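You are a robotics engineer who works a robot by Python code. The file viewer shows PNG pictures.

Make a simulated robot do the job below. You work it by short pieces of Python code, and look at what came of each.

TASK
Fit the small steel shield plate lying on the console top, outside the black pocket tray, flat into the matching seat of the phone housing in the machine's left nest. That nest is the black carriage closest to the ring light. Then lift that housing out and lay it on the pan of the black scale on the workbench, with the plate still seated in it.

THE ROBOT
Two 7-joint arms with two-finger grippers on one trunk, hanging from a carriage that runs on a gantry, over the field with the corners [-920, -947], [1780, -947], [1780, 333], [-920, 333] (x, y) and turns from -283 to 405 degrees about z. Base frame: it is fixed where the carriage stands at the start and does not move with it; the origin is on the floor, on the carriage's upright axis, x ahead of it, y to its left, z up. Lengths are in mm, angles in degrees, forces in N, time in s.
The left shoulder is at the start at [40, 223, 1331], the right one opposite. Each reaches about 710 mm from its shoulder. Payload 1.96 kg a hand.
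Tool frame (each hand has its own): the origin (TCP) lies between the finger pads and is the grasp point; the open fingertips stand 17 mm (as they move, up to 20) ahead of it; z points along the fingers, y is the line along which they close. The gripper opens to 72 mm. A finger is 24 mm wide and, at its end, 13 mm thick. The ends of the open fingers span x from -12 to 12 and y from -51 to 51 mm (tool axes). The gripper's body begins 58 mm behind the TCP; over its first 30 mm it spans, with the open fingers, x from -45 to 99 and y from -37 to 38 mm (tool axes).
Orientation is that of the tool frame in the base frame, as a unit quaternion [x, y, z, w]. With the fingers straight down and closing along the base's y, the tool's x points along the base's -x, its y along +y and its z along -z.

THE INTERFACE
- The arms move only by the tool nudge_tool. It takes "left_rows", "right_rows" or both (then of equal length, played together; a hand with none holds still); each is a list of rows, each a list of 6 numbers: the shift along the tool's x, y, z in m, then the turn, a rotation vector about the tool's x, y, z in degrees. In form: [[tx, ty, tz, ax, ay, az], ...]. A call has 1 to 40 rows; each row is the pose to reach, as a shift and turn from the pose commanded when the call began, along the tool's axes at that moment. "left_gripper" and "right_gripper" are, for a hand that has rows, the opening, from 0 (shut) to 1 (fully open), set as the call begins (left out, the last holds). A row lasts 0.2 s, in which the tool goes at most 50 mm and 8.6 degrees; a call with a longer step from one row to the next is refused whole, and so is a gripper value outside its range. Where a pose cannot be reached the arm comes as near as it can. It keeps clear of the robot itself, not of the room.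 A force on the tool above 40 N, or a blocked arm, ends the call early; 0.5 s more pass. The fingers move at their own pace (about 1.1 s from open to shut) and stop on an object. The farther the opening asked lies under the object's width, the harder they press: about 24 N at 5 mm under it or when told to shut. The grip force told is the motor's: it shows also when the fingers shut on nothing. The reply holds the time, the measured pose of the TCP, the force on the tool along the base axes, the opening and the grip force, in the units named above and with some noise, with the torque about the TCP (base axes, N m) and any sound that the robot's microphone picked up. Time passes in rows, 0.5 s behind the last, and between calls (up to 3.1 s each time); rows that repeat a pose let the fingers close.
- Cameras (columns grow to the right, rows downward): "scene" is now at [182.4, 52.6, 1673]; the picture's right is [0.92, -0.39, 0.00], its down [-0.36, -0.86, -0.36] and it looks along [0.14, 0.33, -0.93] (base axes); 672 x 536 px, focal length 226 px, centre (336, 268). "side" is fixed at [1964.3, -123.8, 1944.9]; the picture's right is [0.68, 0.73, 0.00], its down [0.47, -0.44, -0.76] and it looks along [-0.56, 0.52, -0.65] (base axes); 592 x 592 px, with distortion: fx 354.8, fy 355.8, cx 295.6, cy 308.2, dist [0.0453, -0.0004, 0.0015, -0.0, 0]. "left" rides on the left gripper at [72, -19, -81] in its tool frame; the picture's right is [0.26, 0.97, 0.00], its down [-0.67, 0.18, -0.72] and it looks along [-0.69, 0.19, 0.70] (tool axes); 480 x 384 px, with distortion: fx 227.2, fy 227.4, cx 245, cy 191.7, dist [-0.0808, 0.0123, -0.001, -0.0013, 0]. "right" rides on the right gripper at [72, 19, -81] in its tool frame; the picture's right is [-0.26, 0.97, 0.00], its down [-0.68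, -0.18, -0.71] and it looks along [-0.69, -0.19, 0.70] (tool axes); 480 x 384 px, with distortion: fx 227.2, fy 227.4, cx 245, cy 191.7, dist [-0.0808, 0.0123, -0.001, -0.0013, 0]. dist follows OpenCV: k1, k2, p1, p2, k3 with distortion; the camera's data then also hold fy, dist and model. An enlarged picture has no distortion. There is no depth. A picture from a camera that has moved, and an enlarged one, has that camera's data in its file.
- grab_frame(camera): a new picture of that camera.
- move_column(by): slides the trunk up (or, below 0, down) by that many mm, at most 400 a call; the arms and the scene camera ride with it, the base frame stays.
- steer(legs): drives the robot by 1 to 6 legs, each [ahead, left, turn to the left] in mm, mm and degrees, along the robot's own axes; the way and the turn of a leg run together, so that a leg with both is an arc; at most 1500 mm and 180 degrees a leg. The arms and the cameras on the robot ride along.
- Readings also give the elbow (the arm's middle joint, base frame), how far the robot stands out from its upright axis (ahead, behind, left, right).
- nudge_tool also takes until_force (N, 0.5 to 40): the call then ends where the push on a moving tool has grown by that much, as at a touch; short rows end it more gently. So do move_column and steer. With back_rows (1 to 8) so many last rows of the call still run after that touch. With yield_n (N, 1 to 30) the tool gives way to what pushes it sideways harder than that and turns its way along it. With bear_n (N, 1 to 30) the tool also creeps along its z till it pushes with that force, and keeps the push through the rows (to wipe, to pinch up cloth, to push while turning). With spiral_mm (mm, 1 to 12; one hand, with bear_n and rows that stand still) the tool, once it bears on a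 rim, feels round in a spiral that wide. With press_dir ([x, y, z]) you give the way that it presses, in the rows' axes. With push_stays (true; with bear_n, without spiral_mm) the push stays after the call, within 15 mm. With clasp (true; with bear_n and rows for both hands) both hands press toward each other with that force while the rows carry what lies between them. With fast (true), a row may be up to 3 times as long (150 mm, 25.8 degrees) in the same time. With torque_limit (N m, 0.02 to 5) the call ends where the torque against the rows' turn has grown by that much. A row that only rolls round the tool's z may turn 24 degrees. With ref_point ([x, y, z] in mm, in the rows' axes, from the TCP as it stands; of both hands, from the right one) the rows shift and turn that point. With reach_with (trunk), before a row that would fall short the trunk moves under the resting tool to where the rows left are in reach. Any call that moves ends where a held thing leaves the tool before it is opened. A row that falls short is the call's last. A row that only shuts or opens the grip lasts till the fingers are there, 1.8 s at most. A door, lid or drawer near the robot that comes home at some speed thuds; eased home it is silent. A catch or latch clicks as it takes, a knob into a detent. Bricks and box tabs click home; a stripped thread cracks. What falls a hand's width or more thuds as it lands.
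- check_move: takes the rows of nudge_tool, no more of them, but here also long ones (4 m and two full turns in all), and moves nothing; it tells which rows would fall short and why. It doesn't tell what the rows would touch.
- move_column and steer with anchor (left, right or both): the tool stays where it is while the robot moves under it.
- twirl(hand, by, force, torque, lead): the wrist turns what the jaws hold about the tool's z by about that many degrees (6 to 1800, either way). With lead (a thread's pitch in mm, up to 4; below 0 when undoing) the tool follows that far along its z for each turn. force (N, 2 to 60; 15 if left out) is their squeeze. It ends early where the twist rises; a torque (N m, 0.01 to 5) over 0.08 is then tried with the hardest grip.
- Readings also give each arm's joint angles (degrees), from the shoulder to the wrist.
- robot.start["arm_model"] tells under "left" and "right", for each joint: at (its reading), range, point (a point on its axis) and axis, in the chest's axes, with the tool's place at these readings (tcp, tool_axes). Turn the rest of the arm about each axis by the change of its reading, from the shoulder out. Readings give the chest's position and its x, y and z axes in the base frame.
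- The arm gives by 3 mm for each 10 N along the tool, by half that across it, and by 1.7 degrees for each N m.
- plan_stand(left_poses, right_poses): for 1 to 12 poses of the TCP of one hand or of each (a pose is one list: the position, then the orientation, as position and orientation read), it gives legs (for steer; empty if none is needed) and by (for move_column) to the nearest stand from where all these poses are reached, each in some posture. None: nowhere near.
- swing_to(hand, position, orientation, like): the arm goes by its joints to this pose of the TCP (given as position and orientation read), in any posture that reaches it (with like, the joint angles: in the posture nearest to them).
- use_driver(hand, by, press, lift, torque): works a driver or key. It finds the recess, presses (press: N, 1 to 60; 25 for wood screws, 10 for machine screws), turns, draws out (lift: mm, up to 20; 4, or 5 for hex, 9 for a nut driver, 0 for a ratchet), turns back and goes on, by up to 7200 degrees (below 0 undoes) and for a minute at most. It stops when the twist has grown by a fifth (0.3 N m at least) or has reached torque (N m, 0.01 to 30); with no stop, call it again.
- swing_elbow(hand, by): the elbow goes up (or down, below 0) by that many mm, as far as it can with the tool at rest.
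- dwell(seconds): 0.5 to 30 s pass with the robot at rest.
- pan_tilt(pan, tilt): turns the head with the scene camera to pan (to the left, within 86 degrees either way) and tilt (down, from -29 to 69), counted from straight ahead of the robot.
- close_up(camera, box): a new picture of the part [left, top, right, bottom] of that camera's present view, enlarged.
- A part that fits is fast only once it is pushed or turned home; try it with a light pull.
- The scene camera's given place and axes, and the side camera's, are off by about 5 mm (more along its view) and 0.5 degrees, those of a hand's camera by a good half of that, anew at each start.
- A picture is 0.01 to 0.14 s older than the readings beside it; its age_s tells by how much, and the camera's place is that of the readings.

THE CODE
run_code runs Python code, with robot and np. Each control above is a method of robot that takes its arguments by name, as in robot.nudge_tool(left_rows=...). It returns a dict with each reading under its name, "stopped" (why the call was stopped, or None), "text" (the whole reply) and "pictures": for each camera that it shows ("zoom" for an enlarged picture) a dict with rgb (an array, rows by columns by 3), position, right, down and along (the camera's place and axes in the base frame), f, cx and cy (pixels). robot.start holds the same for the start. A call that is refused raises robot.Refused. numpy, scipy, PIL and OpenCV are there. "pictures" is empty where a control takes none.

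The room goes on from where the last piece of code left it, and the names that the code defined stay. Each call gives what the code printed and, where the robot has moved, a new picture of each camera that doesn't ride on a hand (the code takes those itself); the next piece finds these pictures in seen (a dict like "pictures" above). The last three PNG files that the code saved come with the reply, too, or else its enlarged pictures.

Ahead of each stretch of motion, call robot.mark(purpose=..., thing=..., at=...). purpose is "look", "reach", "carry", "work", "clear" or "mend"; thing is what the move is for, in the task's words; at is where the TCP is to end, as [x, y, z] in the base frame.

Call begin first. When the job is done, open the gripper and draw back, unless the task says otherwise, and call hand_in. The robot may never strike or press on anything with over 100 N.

Request:
begin()

```text
The code runs in /workdir/runs/start0.
t: 0.0
left_position: [202.9, 306.7, 1040.4]
left_orientation: [0.0, 1.0, 0.0, -0.002]
left_force: [-0.1, 0.9, -0.4]
left_torque: [0.0, 0.01, 0.02]
left_finger_gap: 72.1
left_gripper_force: 0.1
left_joint angles: [133.9, 14.9, -22.4, 143.8, -6.4, 11.3, -27.2]
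left_elbow: [236.4, 301.4, 1486.5]
right_position: [309.3, 30.5, 1091.1]
right_orientation: [0.0, 1.0, 0.0, 0.001]
right_force: [-0.2, 0.7, -0.3]
right_torque: [-0.01, 0.01, 0.0]
right_finger_gap: 71.9
right_gripper_force: 0.0
right_joint angles: [117.3, -10.2, 60.3, 98.8, 51.9, -21.6, 19.1]
right_elbow: [272.0, -154.3, 1435.7]
trunk travel left (down, up): [-654.0, 186.0]
robot x, y, heading: [2.4, 2.1, 0.0]
stands out: [355.0, 94.0, 364.0, 282.0]
chest position: [-0.3, 0.2, 1331.0]
chest axes: [[1.0, 0.0, 0.0], [0.0, 1.0, 0.0], [0.0, 0.0, 1.0]]
head pan, tilt: [67.0, 68.8]
at 0 s; pictures: scene, side
```

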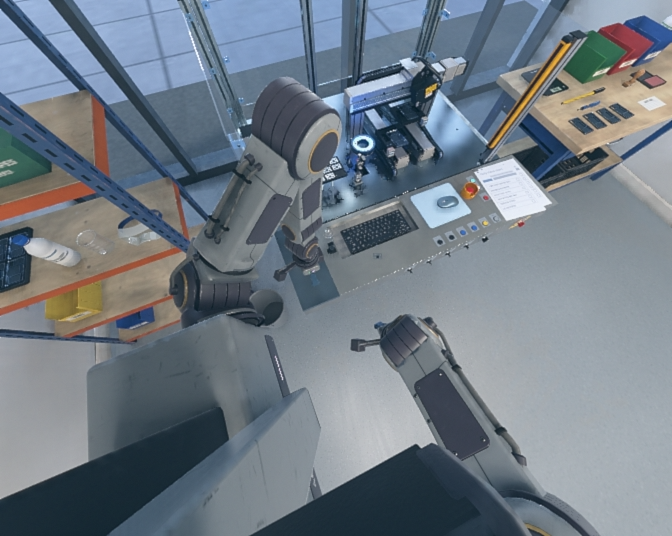

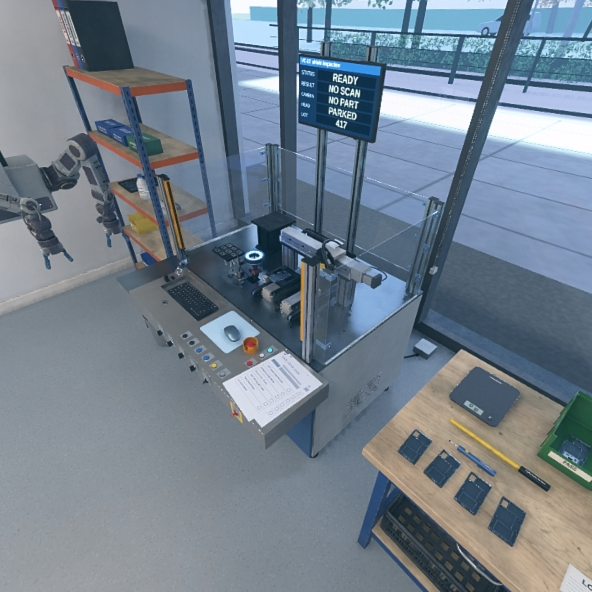

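```python
from PIL import Image
import cv2, json
print(robot.start.keys())
print(robot.start['arm_model'])
def save(p,name,scale=1):
    im=Image.fromarray(p['rgb'].astype(np.uint8))
    if scale!=1: im=im.resize((int(im.width*scale),int(im.height*scale)),Image.LANCZOS)
    im.save(name)
def info(p): return {k:(v if k!='rgb' else v.shape) for k,v in p.items()}
z1=robot.close_up(camera='side',box=[130,200,330,400])['pictures']['zoom']
z2=robot.close_up(camera='scene',box=[280,90,480,290])['pictures']['zoom']
print(info(z1),info(z2))
l=robot.grab_frame(camera='left')['pictures']['left']
print(info(l))
save(z1,'a.png');save(z2,'b.png');save(l,'c.png',2)
```

```text
dict_keys(['stopped', 'text', 't', 'left_position', 'left_orientation', 'left_force', 'left_torque', 'left_finger_gap', 'left_gripper_force', 'left_joint angles', 'left_elbow', 'right_position', 'right_orientation', 'right_force', 'right_torque', 'right_finger_gap', 'right_gripper_force', 'right_joint angles', 'right_elbow', 'trunk travel left (down, up)', 'robot x, y, heading', 'stands out', 'chest position', 'chest axes', 'head pan, tilt', 'pictures', 'arm_model'])
{'left': {'at': [133.91, 14.92, -22.37, 143.81, -6.39, 11.26, -27.25], 'range': [[-66.0, 170.0], [-23.0, 147.0], [-147.0, 147.0], [2.0, 144.0], [-84.0, 84.0], [-115.0, 115.0], [-172.0, 172.0]], 'point': [[40.0, 157.9, 0.0], [40.0, 222.7, 0.0], [94.4, 242.8, 52.4], [237.2, 300.0, 154.3], [215.6, 314.3, -49.9], [203.4, 308.1, -118.0], [203.4, 308.0, -173.0]], 'axis': [[0.0, -1.0, 0.0], [-0.6936, 0.0, 0.7204], [-0.6961, -0.2574, -0.6702], [-0.4354, 0.8936, 0.1091], [0.8717, 0.4488, -0.1968], [0.4578, -0.8891, 0.0], [0.0014, 0.0008, 1.0]], 'slides': [False, False, False, False, False, False, False], 'tcp': [203.2, 307.9, -291.0], 'tool_axes': [[-1.0, 0.0001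, 0.0014], [0.0001, 1.0, -0.0008], [-0.0014, -0.0008, -1.0]]}, 'right': {'at': [117.35, -10.16, 60.26, 98.83, 51.86, -21.57, 19.14], 'range': [[-66.0, 170.0], [-23.0, 147.0], [-147.0, 147.0], [2.0, 144.0], [-84.0, 84.0], [-115.0, 115.0], [-172.0, 172.0]], 'point': [[40.0, -157.9, 0.0], [40.0, -222.7, 0.0], [108.4, -208.9, 35.4], [270.4, -153.0, 103.7], [285.9, 22.3, -3.3], [310.1, 30.6, -67.8], [310.1, 30.7, -122.8]], 'axis': [[0.0, -1.0, 0.0], [0.4594, 0.0, -0.8882], [0.8743, 0.1764, 0.4522], [-0.4766, 0.4882, 0.7311], [-0.878, -0.3054, -0.3684], [0.3285, -0.9445, 0.0002], [0.0009, 0.0001, -1.0]], 'slides': [False, False, False, False, False, False, False], 'tcp': [310.2, 30.7, -240.8], 'tool_axes': [[-1.0, -0.0006, -0.0009], [-0.0006, 1.0, 0.0001], [0.0009, 0.0001, -1.0]]}}
{'position': array([1964.3, -123.8, 1944.9]), 'right': array([0.6808, 0.7325, 0.    ]), 'down': array([ 0.4737, -0.4403, -0.7627]), 'along': array([-0.5587,  0.5192, -0.6467]), 'f': 1057.3, 'cx': 489.0, 'cy': 320.4, 'age_s': 0.11, 'rgb': (592, 592, 3)} {'position': array([ 182.4,   52.6, 1673. ]), 'right': array([ 0.9202, -0.3914,  0.    ]), 'down': array([-0.3648, -0.8577, -0.3624]), 'along': array([ 0.1418,  0.3335, -0.932 ]), 'f': 605.3, 'cx': 218.1, 'cy': 477.0, 'age_s': 0.05, 'rgb': (536, 672, 3)}
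{'position': array([ 131.8,  287.5, 1121. ]), 'right': array([-2.633e-01,  9.647e-01,  5.000e-04]), 'down': array([0.6746, 0.1836, 0.715 ]), 'along': array([ 0.6896,  0.1886, -0.6992]), 'f': 227.2, 'cx': 245.0, 'cy': 191.7, 'fy': 227.4, 'dist': array([-0.0808,  0.0123, -0.001 , -0.0013,  0.    ]), 'model': 'radial', 'age_s': 0.052, 'rgb': (384, 480, 3)}
at 0 s; pictures: a.png, b.png, c.png
```

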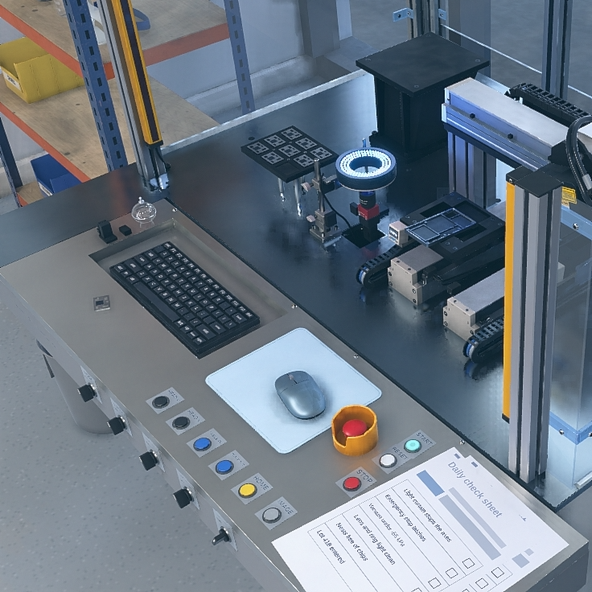

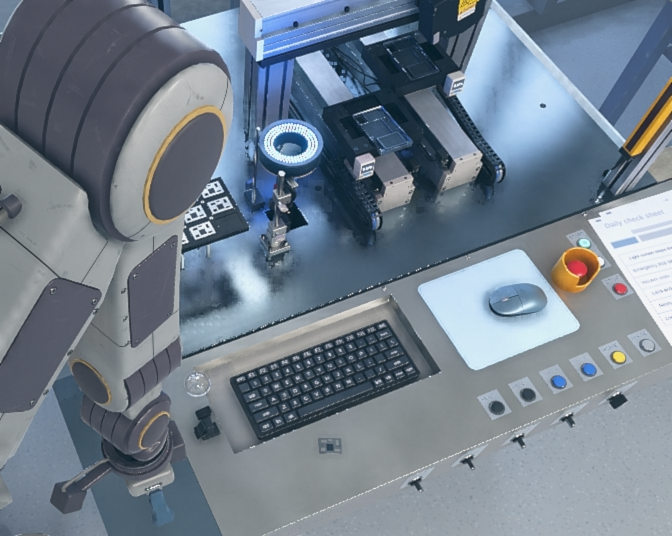

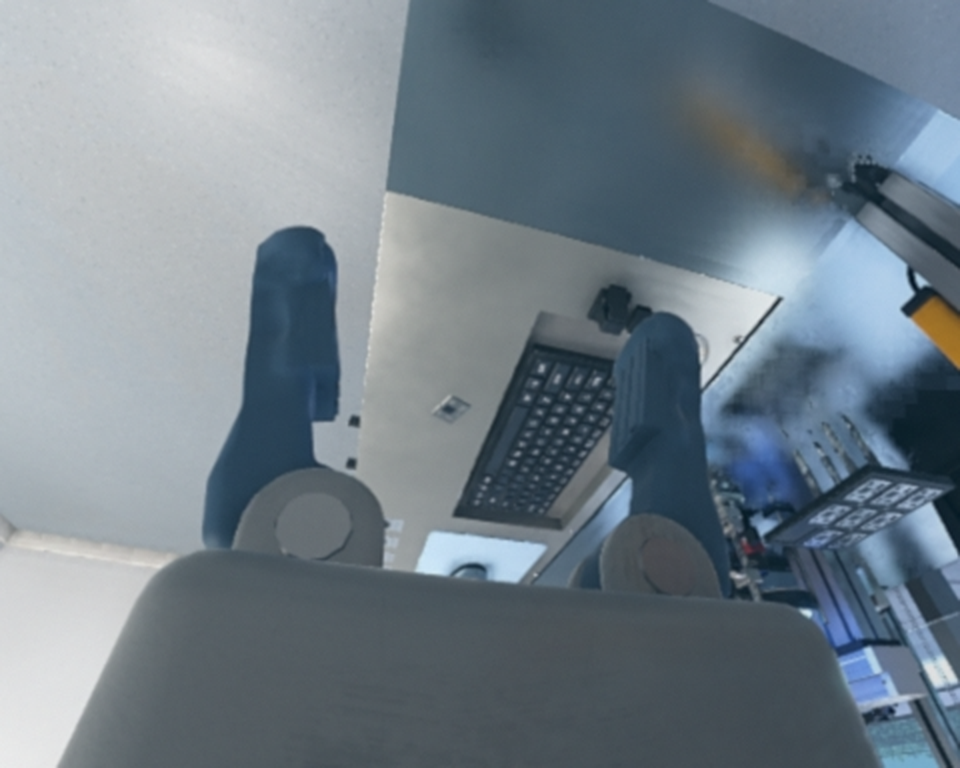

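```python
def zoom(cam,cx,cy,w,h=None):
    if h is None: h=w*{'side':1,'scene':536/672,'left':.8,'right':.8}[cam]
    return robot.close_up(camera=cam,box=[cx-w/2,cy-h/2,cx+w/2,cy+h/2])['pictures']['zoom']
def ray(p,u,v):
    if 'dist' in p and p['dist'] is not None:
        K=np.array([[p['f'],0,p['cx']],[0,p.get('fy',p['f']),p['cy']],[0,0,1.]])
        x,y=cv2.undistortPoints(np.array([[[u,v]]],float),K,np.array(p['dist'],float))[0,0]
    else: x,y=(u-p['cx'])/p['f'],(v-p['cy'])/p['f']
    d=np.array(p['along'])+x*np.array(p['right'])+y*np.array(p['down'])
    return np.array(p['position'],float),d/np.linalg.norm(d)
def onz(p,u,v,z):
    o,d=ray(p,u,v); return o+d*(z-o[2])/d[2]
def tri(*rs):
    A=np.zeros((3,3));b=np.zeros(3)
    for o,d in rs:
        M=np.eye(3)-np.outer(d,d);A+=M;b+=M@o
    x=np.linalg.solve(A,b)
    return x,[round(float(np.linalg.norm(np.cross(x-o,d))),2) for o,d in rs]
def proj(p,X):
    X=np.atleast_2d(np.array(X,float))-np.array(p['position'])
    c=np.stack([X@np.array(p['right']),X@np.array(p['down']),X@np.array(p['along'])],1)
    if 'dist' in p and p['dist'] is not None:
        K=np.array([[p['f'],0,p['cx']],[0,p.get('fy',p['f']),p['cy']],[0,0,1.]])
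        return cv2.projectPoints(c,np.zeros(3),np.zeros(3),K,np.array(p['dist'],float))[0][:,0]
    return np.stack([p['cx']+p['f']*c[:,0]/c[:,2],p['cy']+p['f']*c[:,1]/c[:,2]],1)
np.set_printoptions(precision=2,suppress=True,linewidth=150)
P0,e=tri(ray(z1,101,303),ray(z2,330,446));print(P0,e)
H0,e=tri(ray(z1,440,226),ray(z2,382,130));print(H0,e)
S=robot.start['pictures']
print(info(S['side']))
for c in ['side','scene']: print(proj(S[c],[P0,H0]))
hs=zoom('scene',*proj(S['scene'],H0)[0],60)
hd=zoom('side',*proj(S['side'],H0)[0],60)
ps=zoom('scene',*proj(S['scene'],P0)[0],40)
pd=zoom('side',*proj(S['side'],P0)[0],40)
pl=zoom('left',226,204,50)
save(hs,'a.png',1.5);save(hd,'b.png',1.5)
def tile(ps_,name,h=540):
    ims=[Image.fromarray(p['rgb'] if isinstance(p,dict) else p) for p in ps_]
    ims=[i.resize((int(i.width*h/i.height),h),Image.LANCZOS) for i in ims]
    W=Image.new('RGB',(sum(i.width for i in ims),h));x=0
    for i in ims: W.paste(i,(x,0));x+=i.width
    W.save(name)
tile([ps,pd,pl],'c.png')
```

```text
[496.32 340.93 804.98] [1.49, 1.49]
[823.28 821.6  900.32] [1.2, 1.2]
{'position': array([1964.3, -123.8, 1944.9]), 'right': array([0.68, 0.73, 0.  ]), 'down': array([ 0.47, -0.44, -0.76]), 'along': array([-0.56,  0.52, -0.65]), 'f': 354.8, 'cx': 295.6, 'cy': 308.2, 'fy': 355.8, 'dist': array([ 0.05, -0.  ,  0.  , -0.  ,  0.  ]), 'model': 'radial', 'age_s': 0.11, 'rgb': (592, 592, 3)}
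[[164.82 302.19]
 [279.02 276.63]]
[[377.87 256.76]
 [397.1  138.2 ]]
at 0 s; pictures: a.png, b.png, c.png
```

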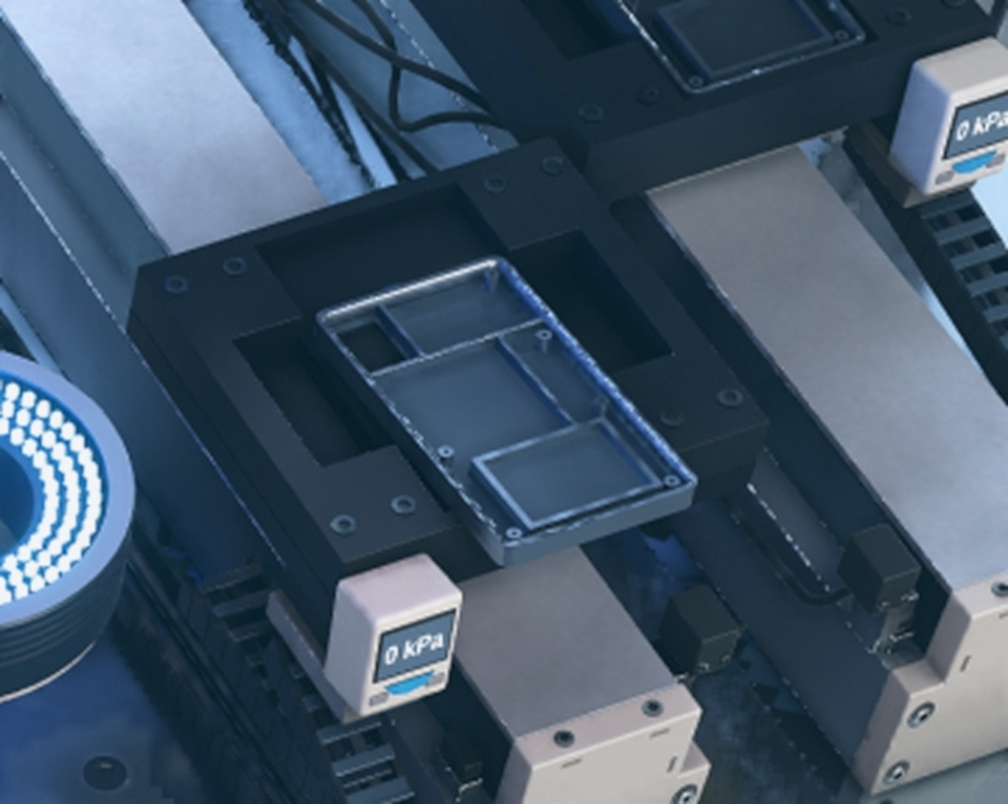

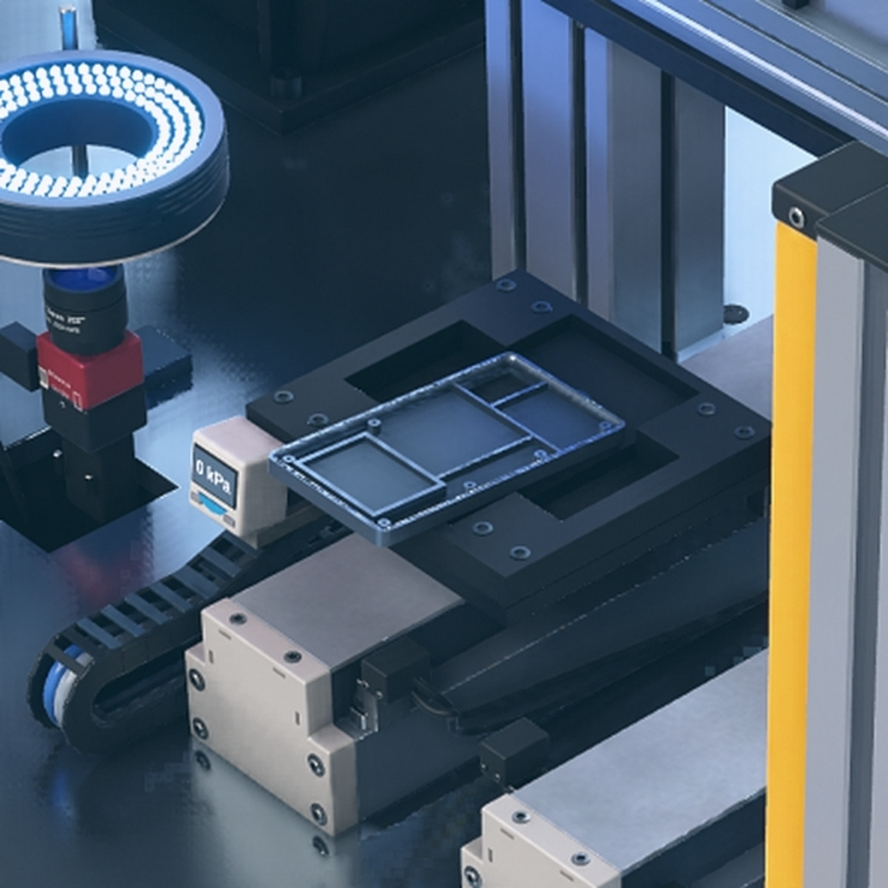

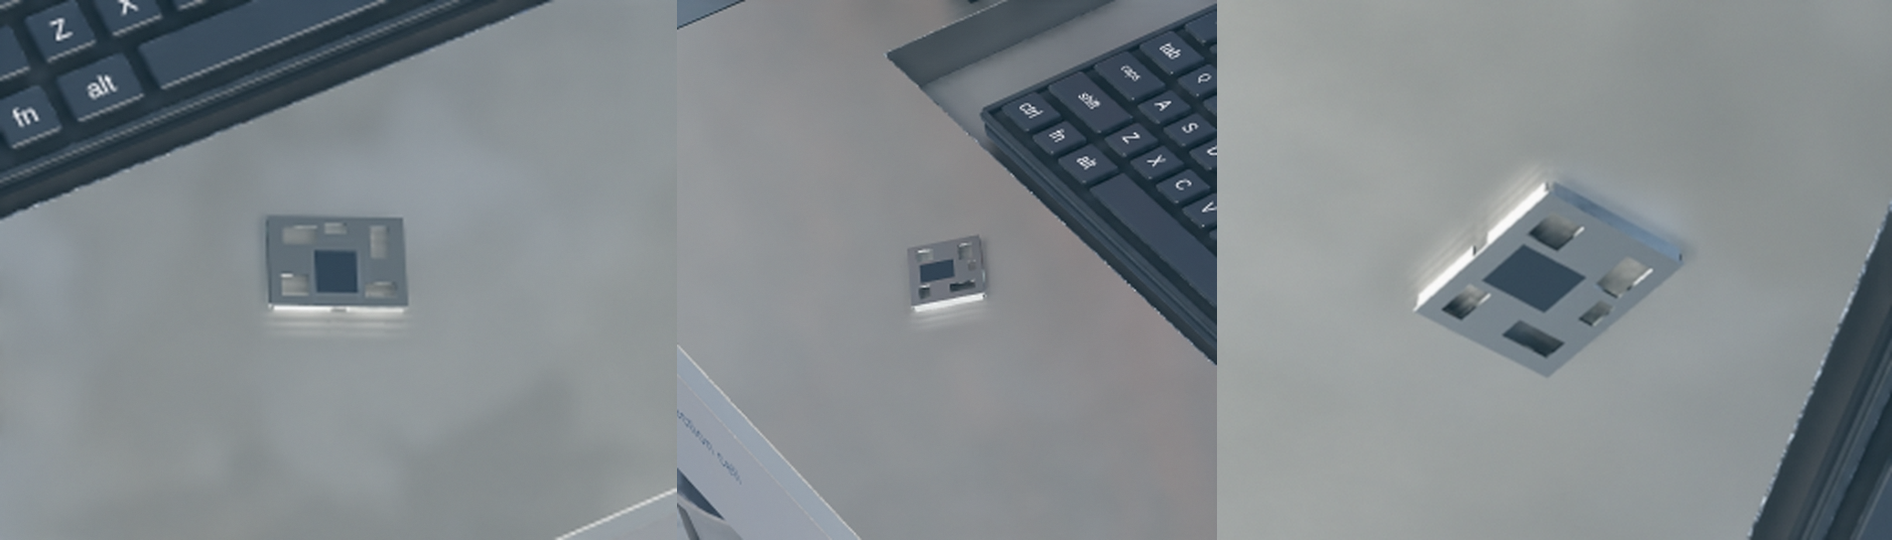

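```python
ps=zoom('scene',*proj(S['scene'],P0)[0],16)
pd=zoom('side',*proj(S['side'],P0)[0],12)
pl=zoom('left',226,204,28)
for p in (ps,pd,pl):print(info(p))
save(ps,'a.png');save(pd,'b.png');save(pl,'c.png',2)
```

```text
{'position': array([ 182.4,   52.6, 1673. ]), 'right': array([ 0.92, -0.39,  0.  ]), 'down': array([-0.36, -0.86, -0.36]), 'along': array([ 0.14,  0.33, -0.93]), 'f': 3614.0, 'cx': -334.4, 'cy': 448.0, 'age_s': 0.05, 'rgb': (536, 672, 3)}
{'position': array([1964.3, -123.8, 1944.9]), 'right': array([0.68, 0.73, 0.  ]), 'down': array([ 0.47, -0.44, -0.76]), 'along': array([-0.56,  0.52, -0.65]), 'f': 5612.9, 'cx': 2352.5, 'cy': 391.1, 'age_s': 0.11, 'rgb': (592, 592, 3)}
{'position': array([ 131.8,  287.5, 1121. ]), 'right': array([-0.26,  0.96,  0.  ]), 'down': array([0.67, 0.18, 0.71]), 'along': array([ 0.69,  0.19, -0.7 ]), 'f': 3127.2, 'cx': 502.3, 'cy': 22.3, 'age_s': 0.052, 'rgb': (384, 480, 3)}
at 0 s; pictures: a.png, b.png, c.png
```

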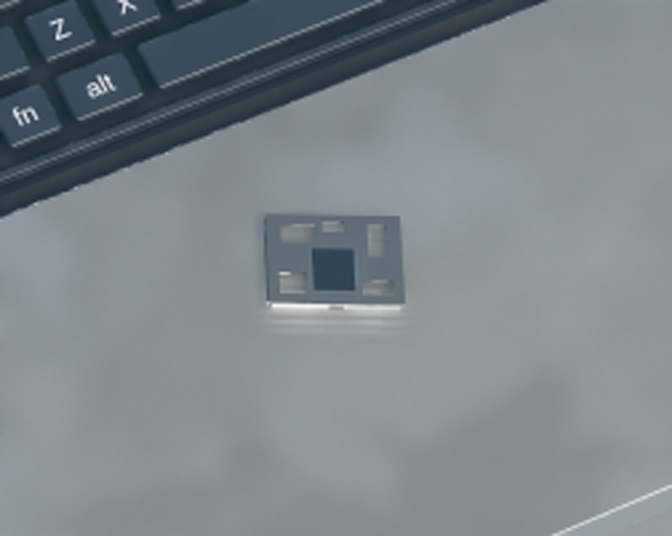

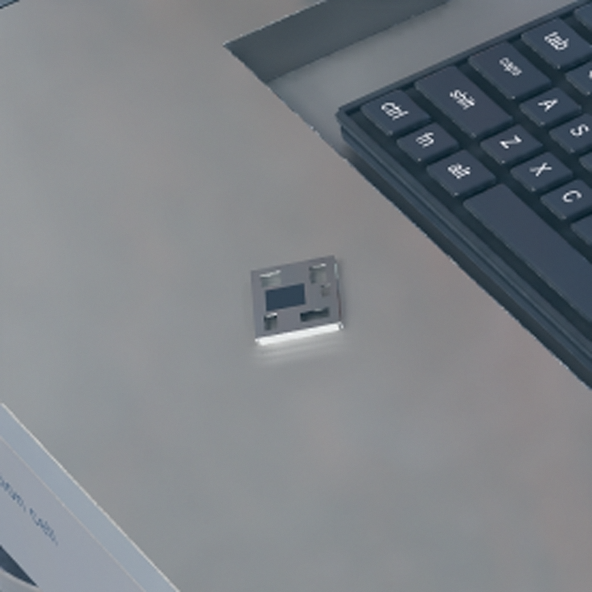

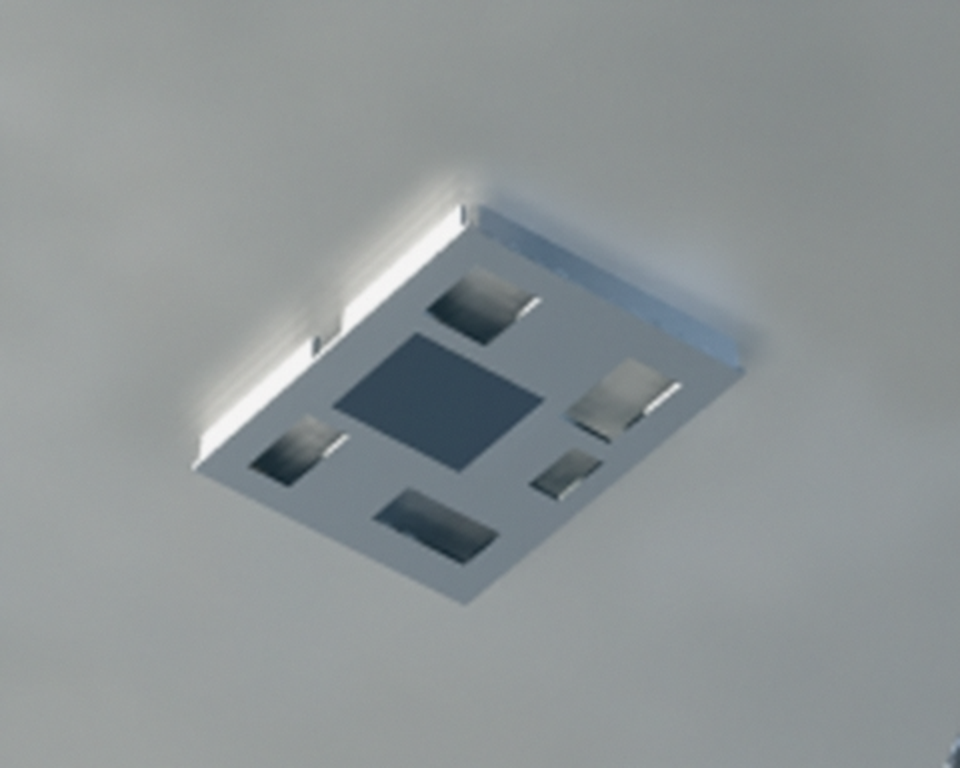

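```python
cs=[(270,302),(405,304),(399,216),(266,214)]
cd=[(251,270),(256,338),(341,321),(335,255)]
cl=[(236,113),(95.5,233.5),(233,302.5),(373,185.5)]
for a,b,c in zip(cs,cd,cl):
    print(tri(ray(ps,*a),ray(pd,*b),ray(pl,*c)),tri(ray(ps,*a),ray(pl,*c))[0],tri(ray(pd,*b),ray(pl,*c))[0])
def rect(Q):
    Q=np.array(Q);e=np.roll(Q,-1,0)-Q
    return dict(c=Q.mean(0).round(2),L=np.linalg.norm(e,axis=1).round(2),ang=np.degrees(np.arctan2(e[:,1],e[:,0])).round(2))
for z in (800,805):
  for p,c in ((ps,cs),(pd,cd),(pl,cl)):
    print(z,rect([onz(p,*a,z) for a in c]))
hs=zoom('scene',*proj(S['scene'],H0)[0],40)
hd=zoom('side',*proj(S['side'],H0)[0],36)
save(hs,'a.png',2);save(hd,'b.png',2)
sc=zoom('side',480,420,200);save(sc,'c.png',1.5)
```

```text
(array([474.53, 338.38, 804.66]), [1.71, 1.96, 1.76]) [477.69 340.45 800.27] [472.87 338.26 804.18]
(array([507.09, 323.46, 804.68]), [1.73, 1.94, 1.22]) [509.36 325.06 801.88] [505.81 323.04 804.15]
(array([517.56, 347.18, 804.7 ]), [1.23, 1.79, 1.29]) [519.64 348.77 802.22] [516.49 346.97 804.31]
(array([485.22, 361.94, 804.28]), [1.47, 1.78, 1.72]) [488.2  364.03 800.25] [483.72 361.92 803.86]
800 {'c': array([499.21, 345.1 , 800.  ]), 'L': array([35.51, 25.5 , 35.32, 25.51]), 'ang': array([ -23.97,   66.3 ,  156.01, -114.12])}
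800 {'c': array([489.76, 342.79, 800.  ]), 'L': array([36.26, 26.21, 35.43, 26.23]), 'ang': array([ -24.54,   66.04,  155.43, -115.77])}
800 {'c': array([500.  , 344.63, 800.  ]), 'L': array([36.78, 26.82, 36.96, 26.16]), 'ang': array([ -25.18,   65.53,  155.85, -114.07])}
805 {'c': array([497.4 , 343.42, 805.  ]), 'L': array([35.31, 25.35, 35.12, 25.36]), 'ang': array([ -23.97,   66.3 ,  156.01, -114.12])}
805 {'c': array([496.2 , 340.75, 805.  ]), 'L': array([36.1 , 26.09, 35.27, 26.12]), 'ang': array([ -24.54,   66.04,  155.43, -115.77])}
805 {'c': array([494.27, 343.74, 805.  ]), 'L': array([36.21, 26.4 , 36.39, 25.75]), 'ang': array([ -25.18,   65.53,  155.85, -114.07])}
at 0 s; pictures: a.png, b.png, c.png
```

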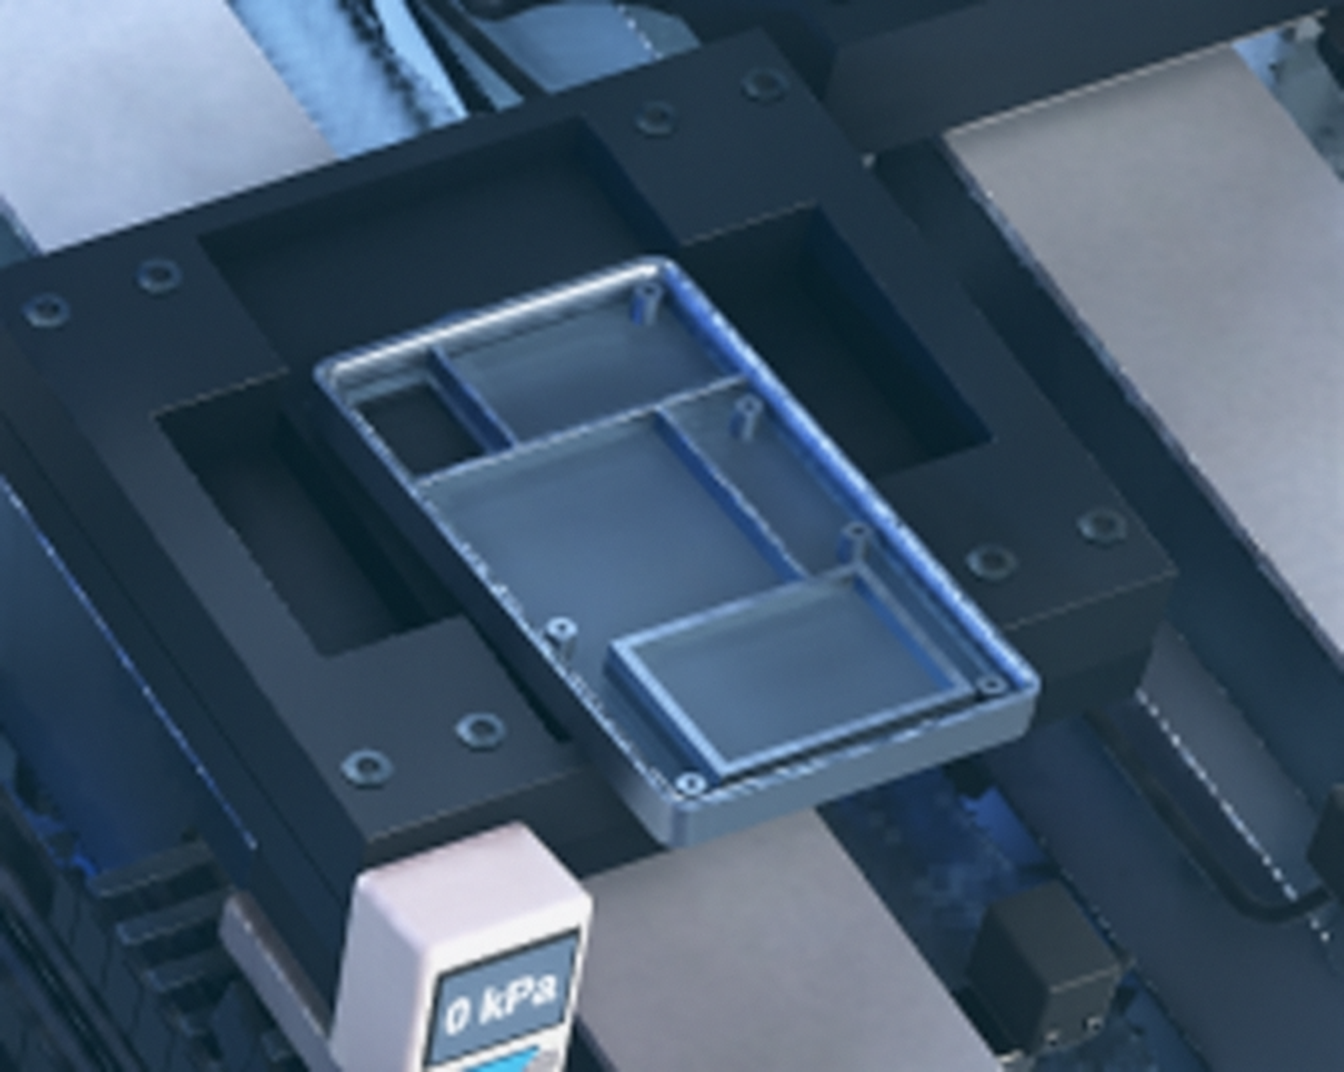

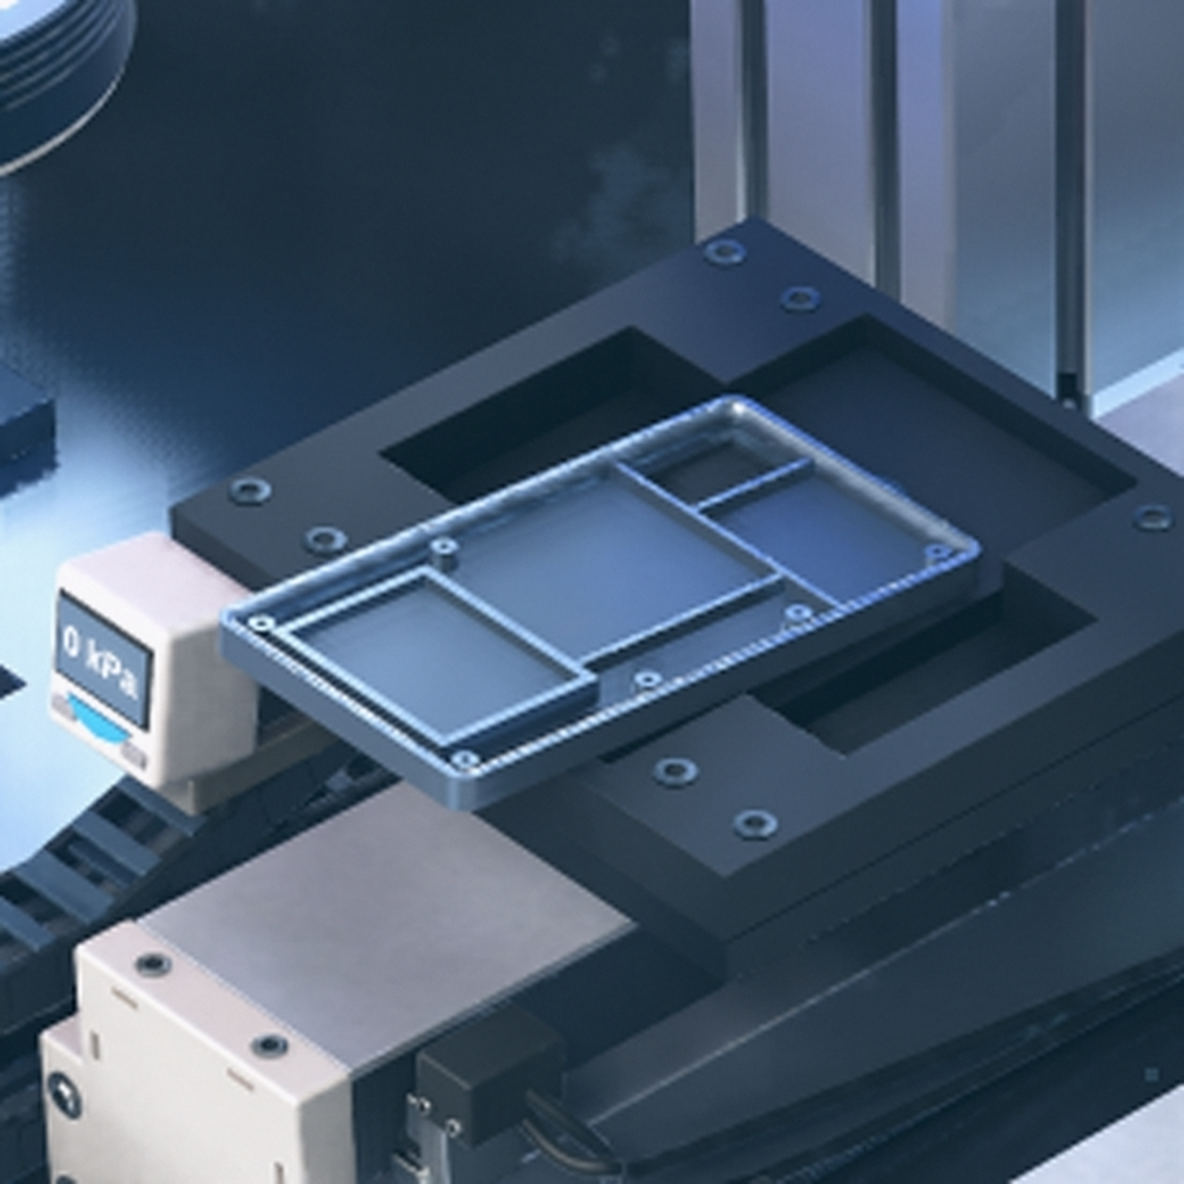

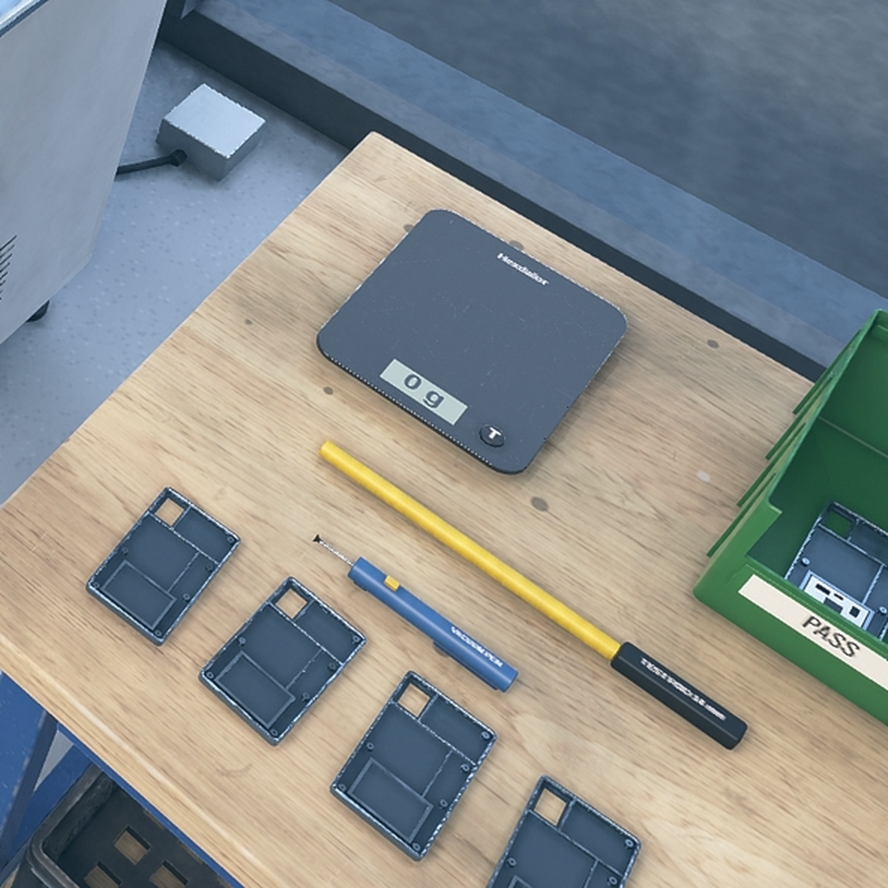

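```python
pairs={'seatFL':((729,765),(288,632)),'seatFR':((957,688),(446,733)),'seatBR':((856,571),(578,670)),'seatBL':((628,646),(425,575)),
'bossFL':((691,782),(262,623)),'bossFR':((990,684),(465,759)),'bossL':((561,628),(443,547)),'bossR1':((856,531),(648,679)),'bossR2':((749,405),(799,612)),'bossR3':((649,290),(936,552)),
'hFL':((675,808),(215,613)),'hFR':((1043,685),(458,785)),'hBR':((665,252),(988,548)),'hBL':((310,366),(733,391)),
'nFL':((369,838),(172,507)),'nFR':((1173,570),(724,876)),'s1':((367,767),(250,490)),'s2':((480,729),(325,539)),'s3':((990,562),(675,771)),'s4':((1102,524),(755,824)),'s5':((46,310),(724,251)),'s6':((158,274),(800,298)),'s7':((656,117),(1152,517)),
'pLB':((157,414),(632,325)),'pLF':((323,657),(380,454)),'pRF':((993,438),(843,753)),'pRB':((817,203),(1098,618)),'chBL':((198,237),(866,313)),'chBR':((585,117),(1138,484)),'chR':((682,245),(1003,556))}
HP={}
for k,(a,b) in pairs.items():
    x,e=tri(ray(hs,a[0]/2,a[1]/2),ray(hd,b[0]/2,b[1]/2));HP[k]=x;print(k,x,e)
print(rect([HP[k] for k in ['seatFL','seatFR','seatBR','seatBL']]))
print(rect([HP[k] for k in ['hFL','hFR','hBR','hBL']]))
a=zoom('side',570,450,44);save(a,'a.png',1.5)
b=zoom('scene',560,90,120);save(b,'b.png',1.5);scs=b
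c=zoom('scene',380,110,200);save(c,'c.png',2);mach=c
```

```text
seatFL [804.61 773.49 905.69] [0.58, 0.58]
seatFR [842.57 774.15 905.61] [0.7, 0.7]
seatBR [841.98 802.04 903.9 ] [0.64, 0.64]
seatBL [804.44 802.17 903.13] [0.36, 0.36]
bossFL [798.59 773.23 904.72] [0.31, 0.31]
bossFR [848.2  773.52 904.36] [0.24, 0.24]
bossL [798.52 810.89 901.42] [0.36, 0.36]
bossR1 [848.18 811.47 901.13] [0.33, 0.33]
bossR2 [848.41 843.21 898.73] [0.53, 0.53]
bossR3 [848.36 872.93 896.26] [0.5, 0.5]
hFL [792.9  768.33 906.1 ] [0.29, 0.29]
hFR [853.61 768.07 905.71] [0.49, 0.49]
hBR [854.13 878.89 896.86] [0.78, 0.78]
hBL [792.94 877.81 897.49] [0.78, 0.78]
nFL [756.   788.81 897.74] [0.65, 0.65]
nFR [891.02 789.91 896.79] [0.01, 0.01]
s1 [761.72 800.6  898.48] [0.6, 0.6]
s2 [780.5  800.85 898.35] [0.53, 0.53]
s3 [866.17 801.35 897.78] [0.28, 0.28]
s4 [885.22 801.44 897.8 ] [0.14, 0.14]
s5 [761.49 903.48 898.02] [0.91, 0.91]
s6 [780.52 903.65 897.94] [0.83, 0.83]
s7 [866.22 904.11 897.42] [0.54, 0.54]
pLB [767.22 878.   897.59] [0.96, 0.96]
pLF [766.92 823.79 897.31] [0.61, 0.61]
pRF [879.99 824.44 897.05] [0.42, 0.42]
pRB [880.39 878.95 896.8 ] [0.63, 0.63]
chBL [790.45 909.44 897.06] [0.94, 0.94]
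chBR [857.05 909.47 896.59] [0.68, 0.68]
chR [857.3  879.29 896.75] [0.76, 0.76]
{'c': array([823.4 , 787.96, 904.58]), 'L': array([37.96, 27.95, 37.55, 28.8 ]), 'ang': array([  1.  ,  91.2 , 179.79, -89.65])}
{'c': array([823.39, 823.27, 901.54]), 'L': array([ 60.71, 111.18,  61.2 , 109.81]), 'ang': array([  -0.25,   89.73, -178.98,  -90.02])}
at 0 s; pictures: a.png, b.png, c.png
```

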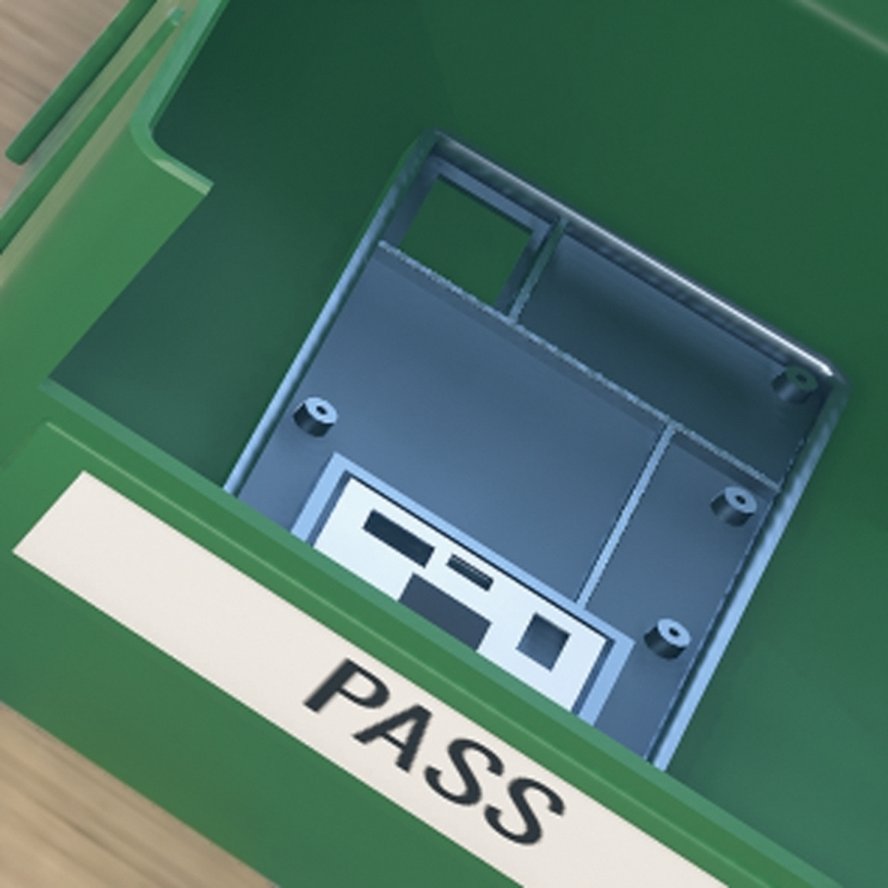

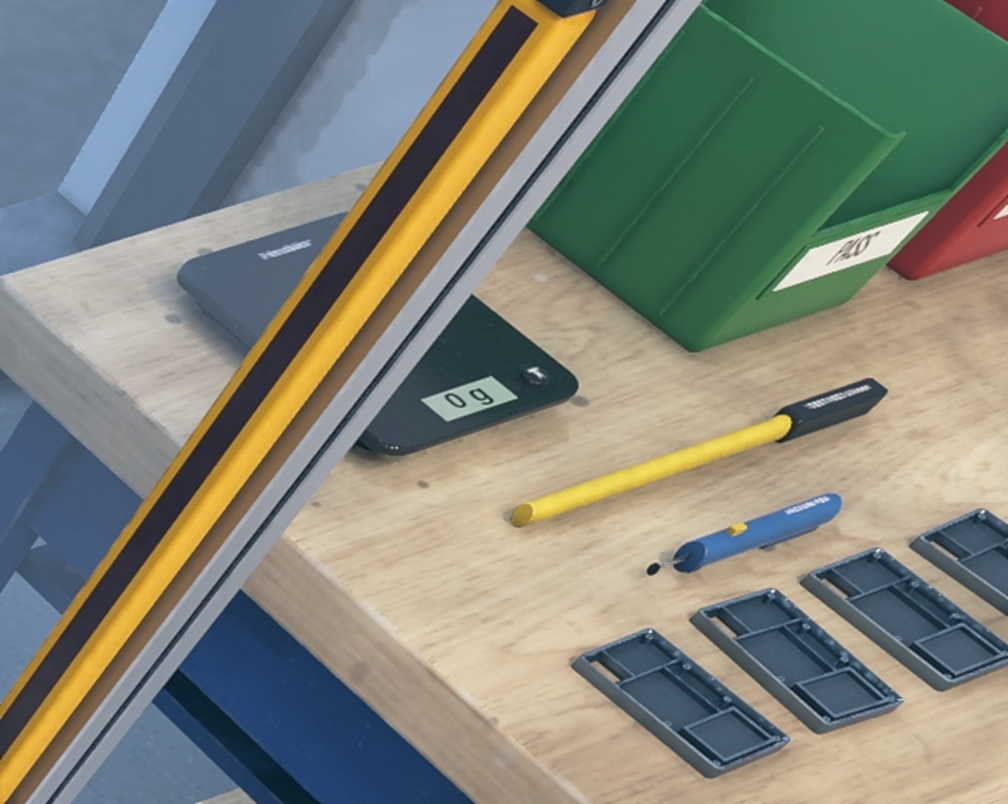

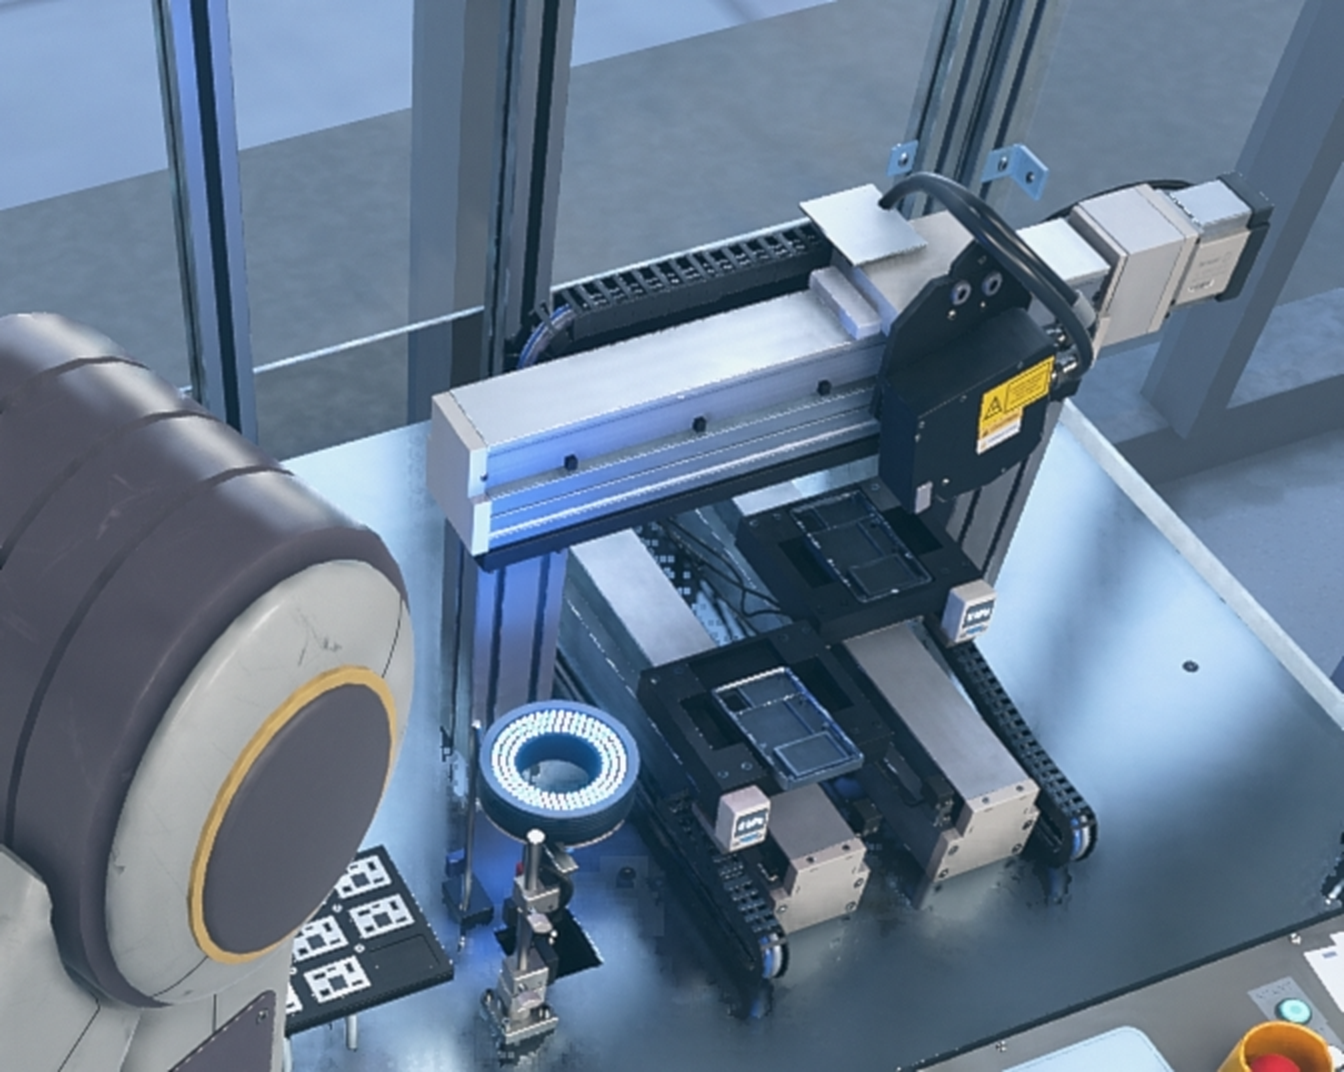

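```python
Sd,Sc=S['side'],S['scene']
print('ring',tri(ray(z1,366,163),ray(z2,291,142)))
print('rod top',tri(ray(z1,317,161),ray(z2,281,173)))
print('beam front-left top',tri(ray(z1,445,90),ray(mach,479/2,449/2)))
print('right post top',tri(ray(Sd,311,260),ray(Sc,574,37)))
print('right post base',onz(z1,530,490,800),onz(z2,612,195,800))
print('left post base',onz(z1,158,190,800)); 
for z in (1200,1250,1300):print('left post top',onz(Sd,163,177,z))
print('scale T',tri(ray(sc,492/1.5,434/1.5),ray(scs,537/1.5,373/1.5)))
print('scale disp',tri(ray(sc,424/1.5,392/1.5),ray(scs,470/1.5,398/1.5)))
print('scale logo',tri(ray(sc,523/1.5,269/1.5),ray(scs,286/1.5,249/1.5)))
print('knot',tri(ray(sc,329/1.5,390/1.5),ray(scs,422/1.5,484/1.5)))
print('gauge top',tri(ray(hs,470/2,885/2),ray(hd,160/2,583/2)))
a=zoom('side',100,200,220);save(a,'a.png',1.5)
b=zoom('side',300,250,320);save(b,'b.png',2)
c=zoom('side',472,495,50);save(c,'c.png',2);hb=c
```

```text
ring (array([635.68, 812.36, 944.23]), [1.02, 1.02])
rod top (array([584.92, 744.8 , 955.13]), [0.29, 0.29])
beam front-left top (array([ 651.68,  987.66, 1030.58]), [0.68, 0.68])
right post top (array([1237.49,  622.22, 1276.47]), [3.38, 3.38])
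right post base [1284.97  586.29  800.  ] [1224.03  599.84  800.  ]
left post base [244.25 589.26 800.  ]
left post top [ -24.76  703.96 1200.  ]
left post top [ 108.75  648.4  1250.  ]
left post top [ 242.26  592.83 1300.  ]
scale T (array([1901.47,  841.83,  863.23]), [2.65, 2.65])
scale disp (array([1847.7 ,  841.89,  860.52]), [2.56, 2.56])
scale logo (array([1846.91, 1018.77,  859.98]), [1.73, 1.73])
knot (array([1793.06,  803.51,  842.47]), [2.27, 2.27])
gauge top (array([767.29, 777.19, 894.58]), [0.17, 0.17])
Traceback (most recent call last):
  File "code6", line 15, in <module>
    a=zoom('side',100,200,220);save(a,'a.png',1.5)
  File "code2", line 4, in zoom
    return robot.close_up(camera=cam,box=[cx-w/2,cy-h/2,cx+w/2,cy+h/2])['pictures']['zoom']
           ~~~~~~~~~~~~~~^^^^^^^^^^^^^^^^^^^^^^^^^^^^^^^^^^^^^^^^^^^^^^
Refused: -10.0 is not a number from 0 to 592
at 0 s; pictures: none, as the robot has not moved
```

```python
SZ={'side':(592,592),'scene':(672,536),'left':(480,384),'right':(480,384)}
def zoom(cam,cx,cy,w,h=None):
    W,H=SZ[cam]
    if h is None: h=w*H/W
    cx=min(max(cx,w/2),W-w/2);cy=min(max(cy,h/2),H-h/2)
    return robot.close_up(camera=cam,box=[float(cx-w/2),float(cy-h/2),float(cx+w/2),float(cy+h/2)])['pictures']['zoom']
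a=zoom('side',110,200,220);save(a,'a.png',1.5)
b=zoom('side',300,250,320);save(b,'b.png',2)
c=zoom('side',472,495,50);save(c,'c.png',2);hb=c
```

```text
at 0 s; pictures: a.png, b.png, c.png
```

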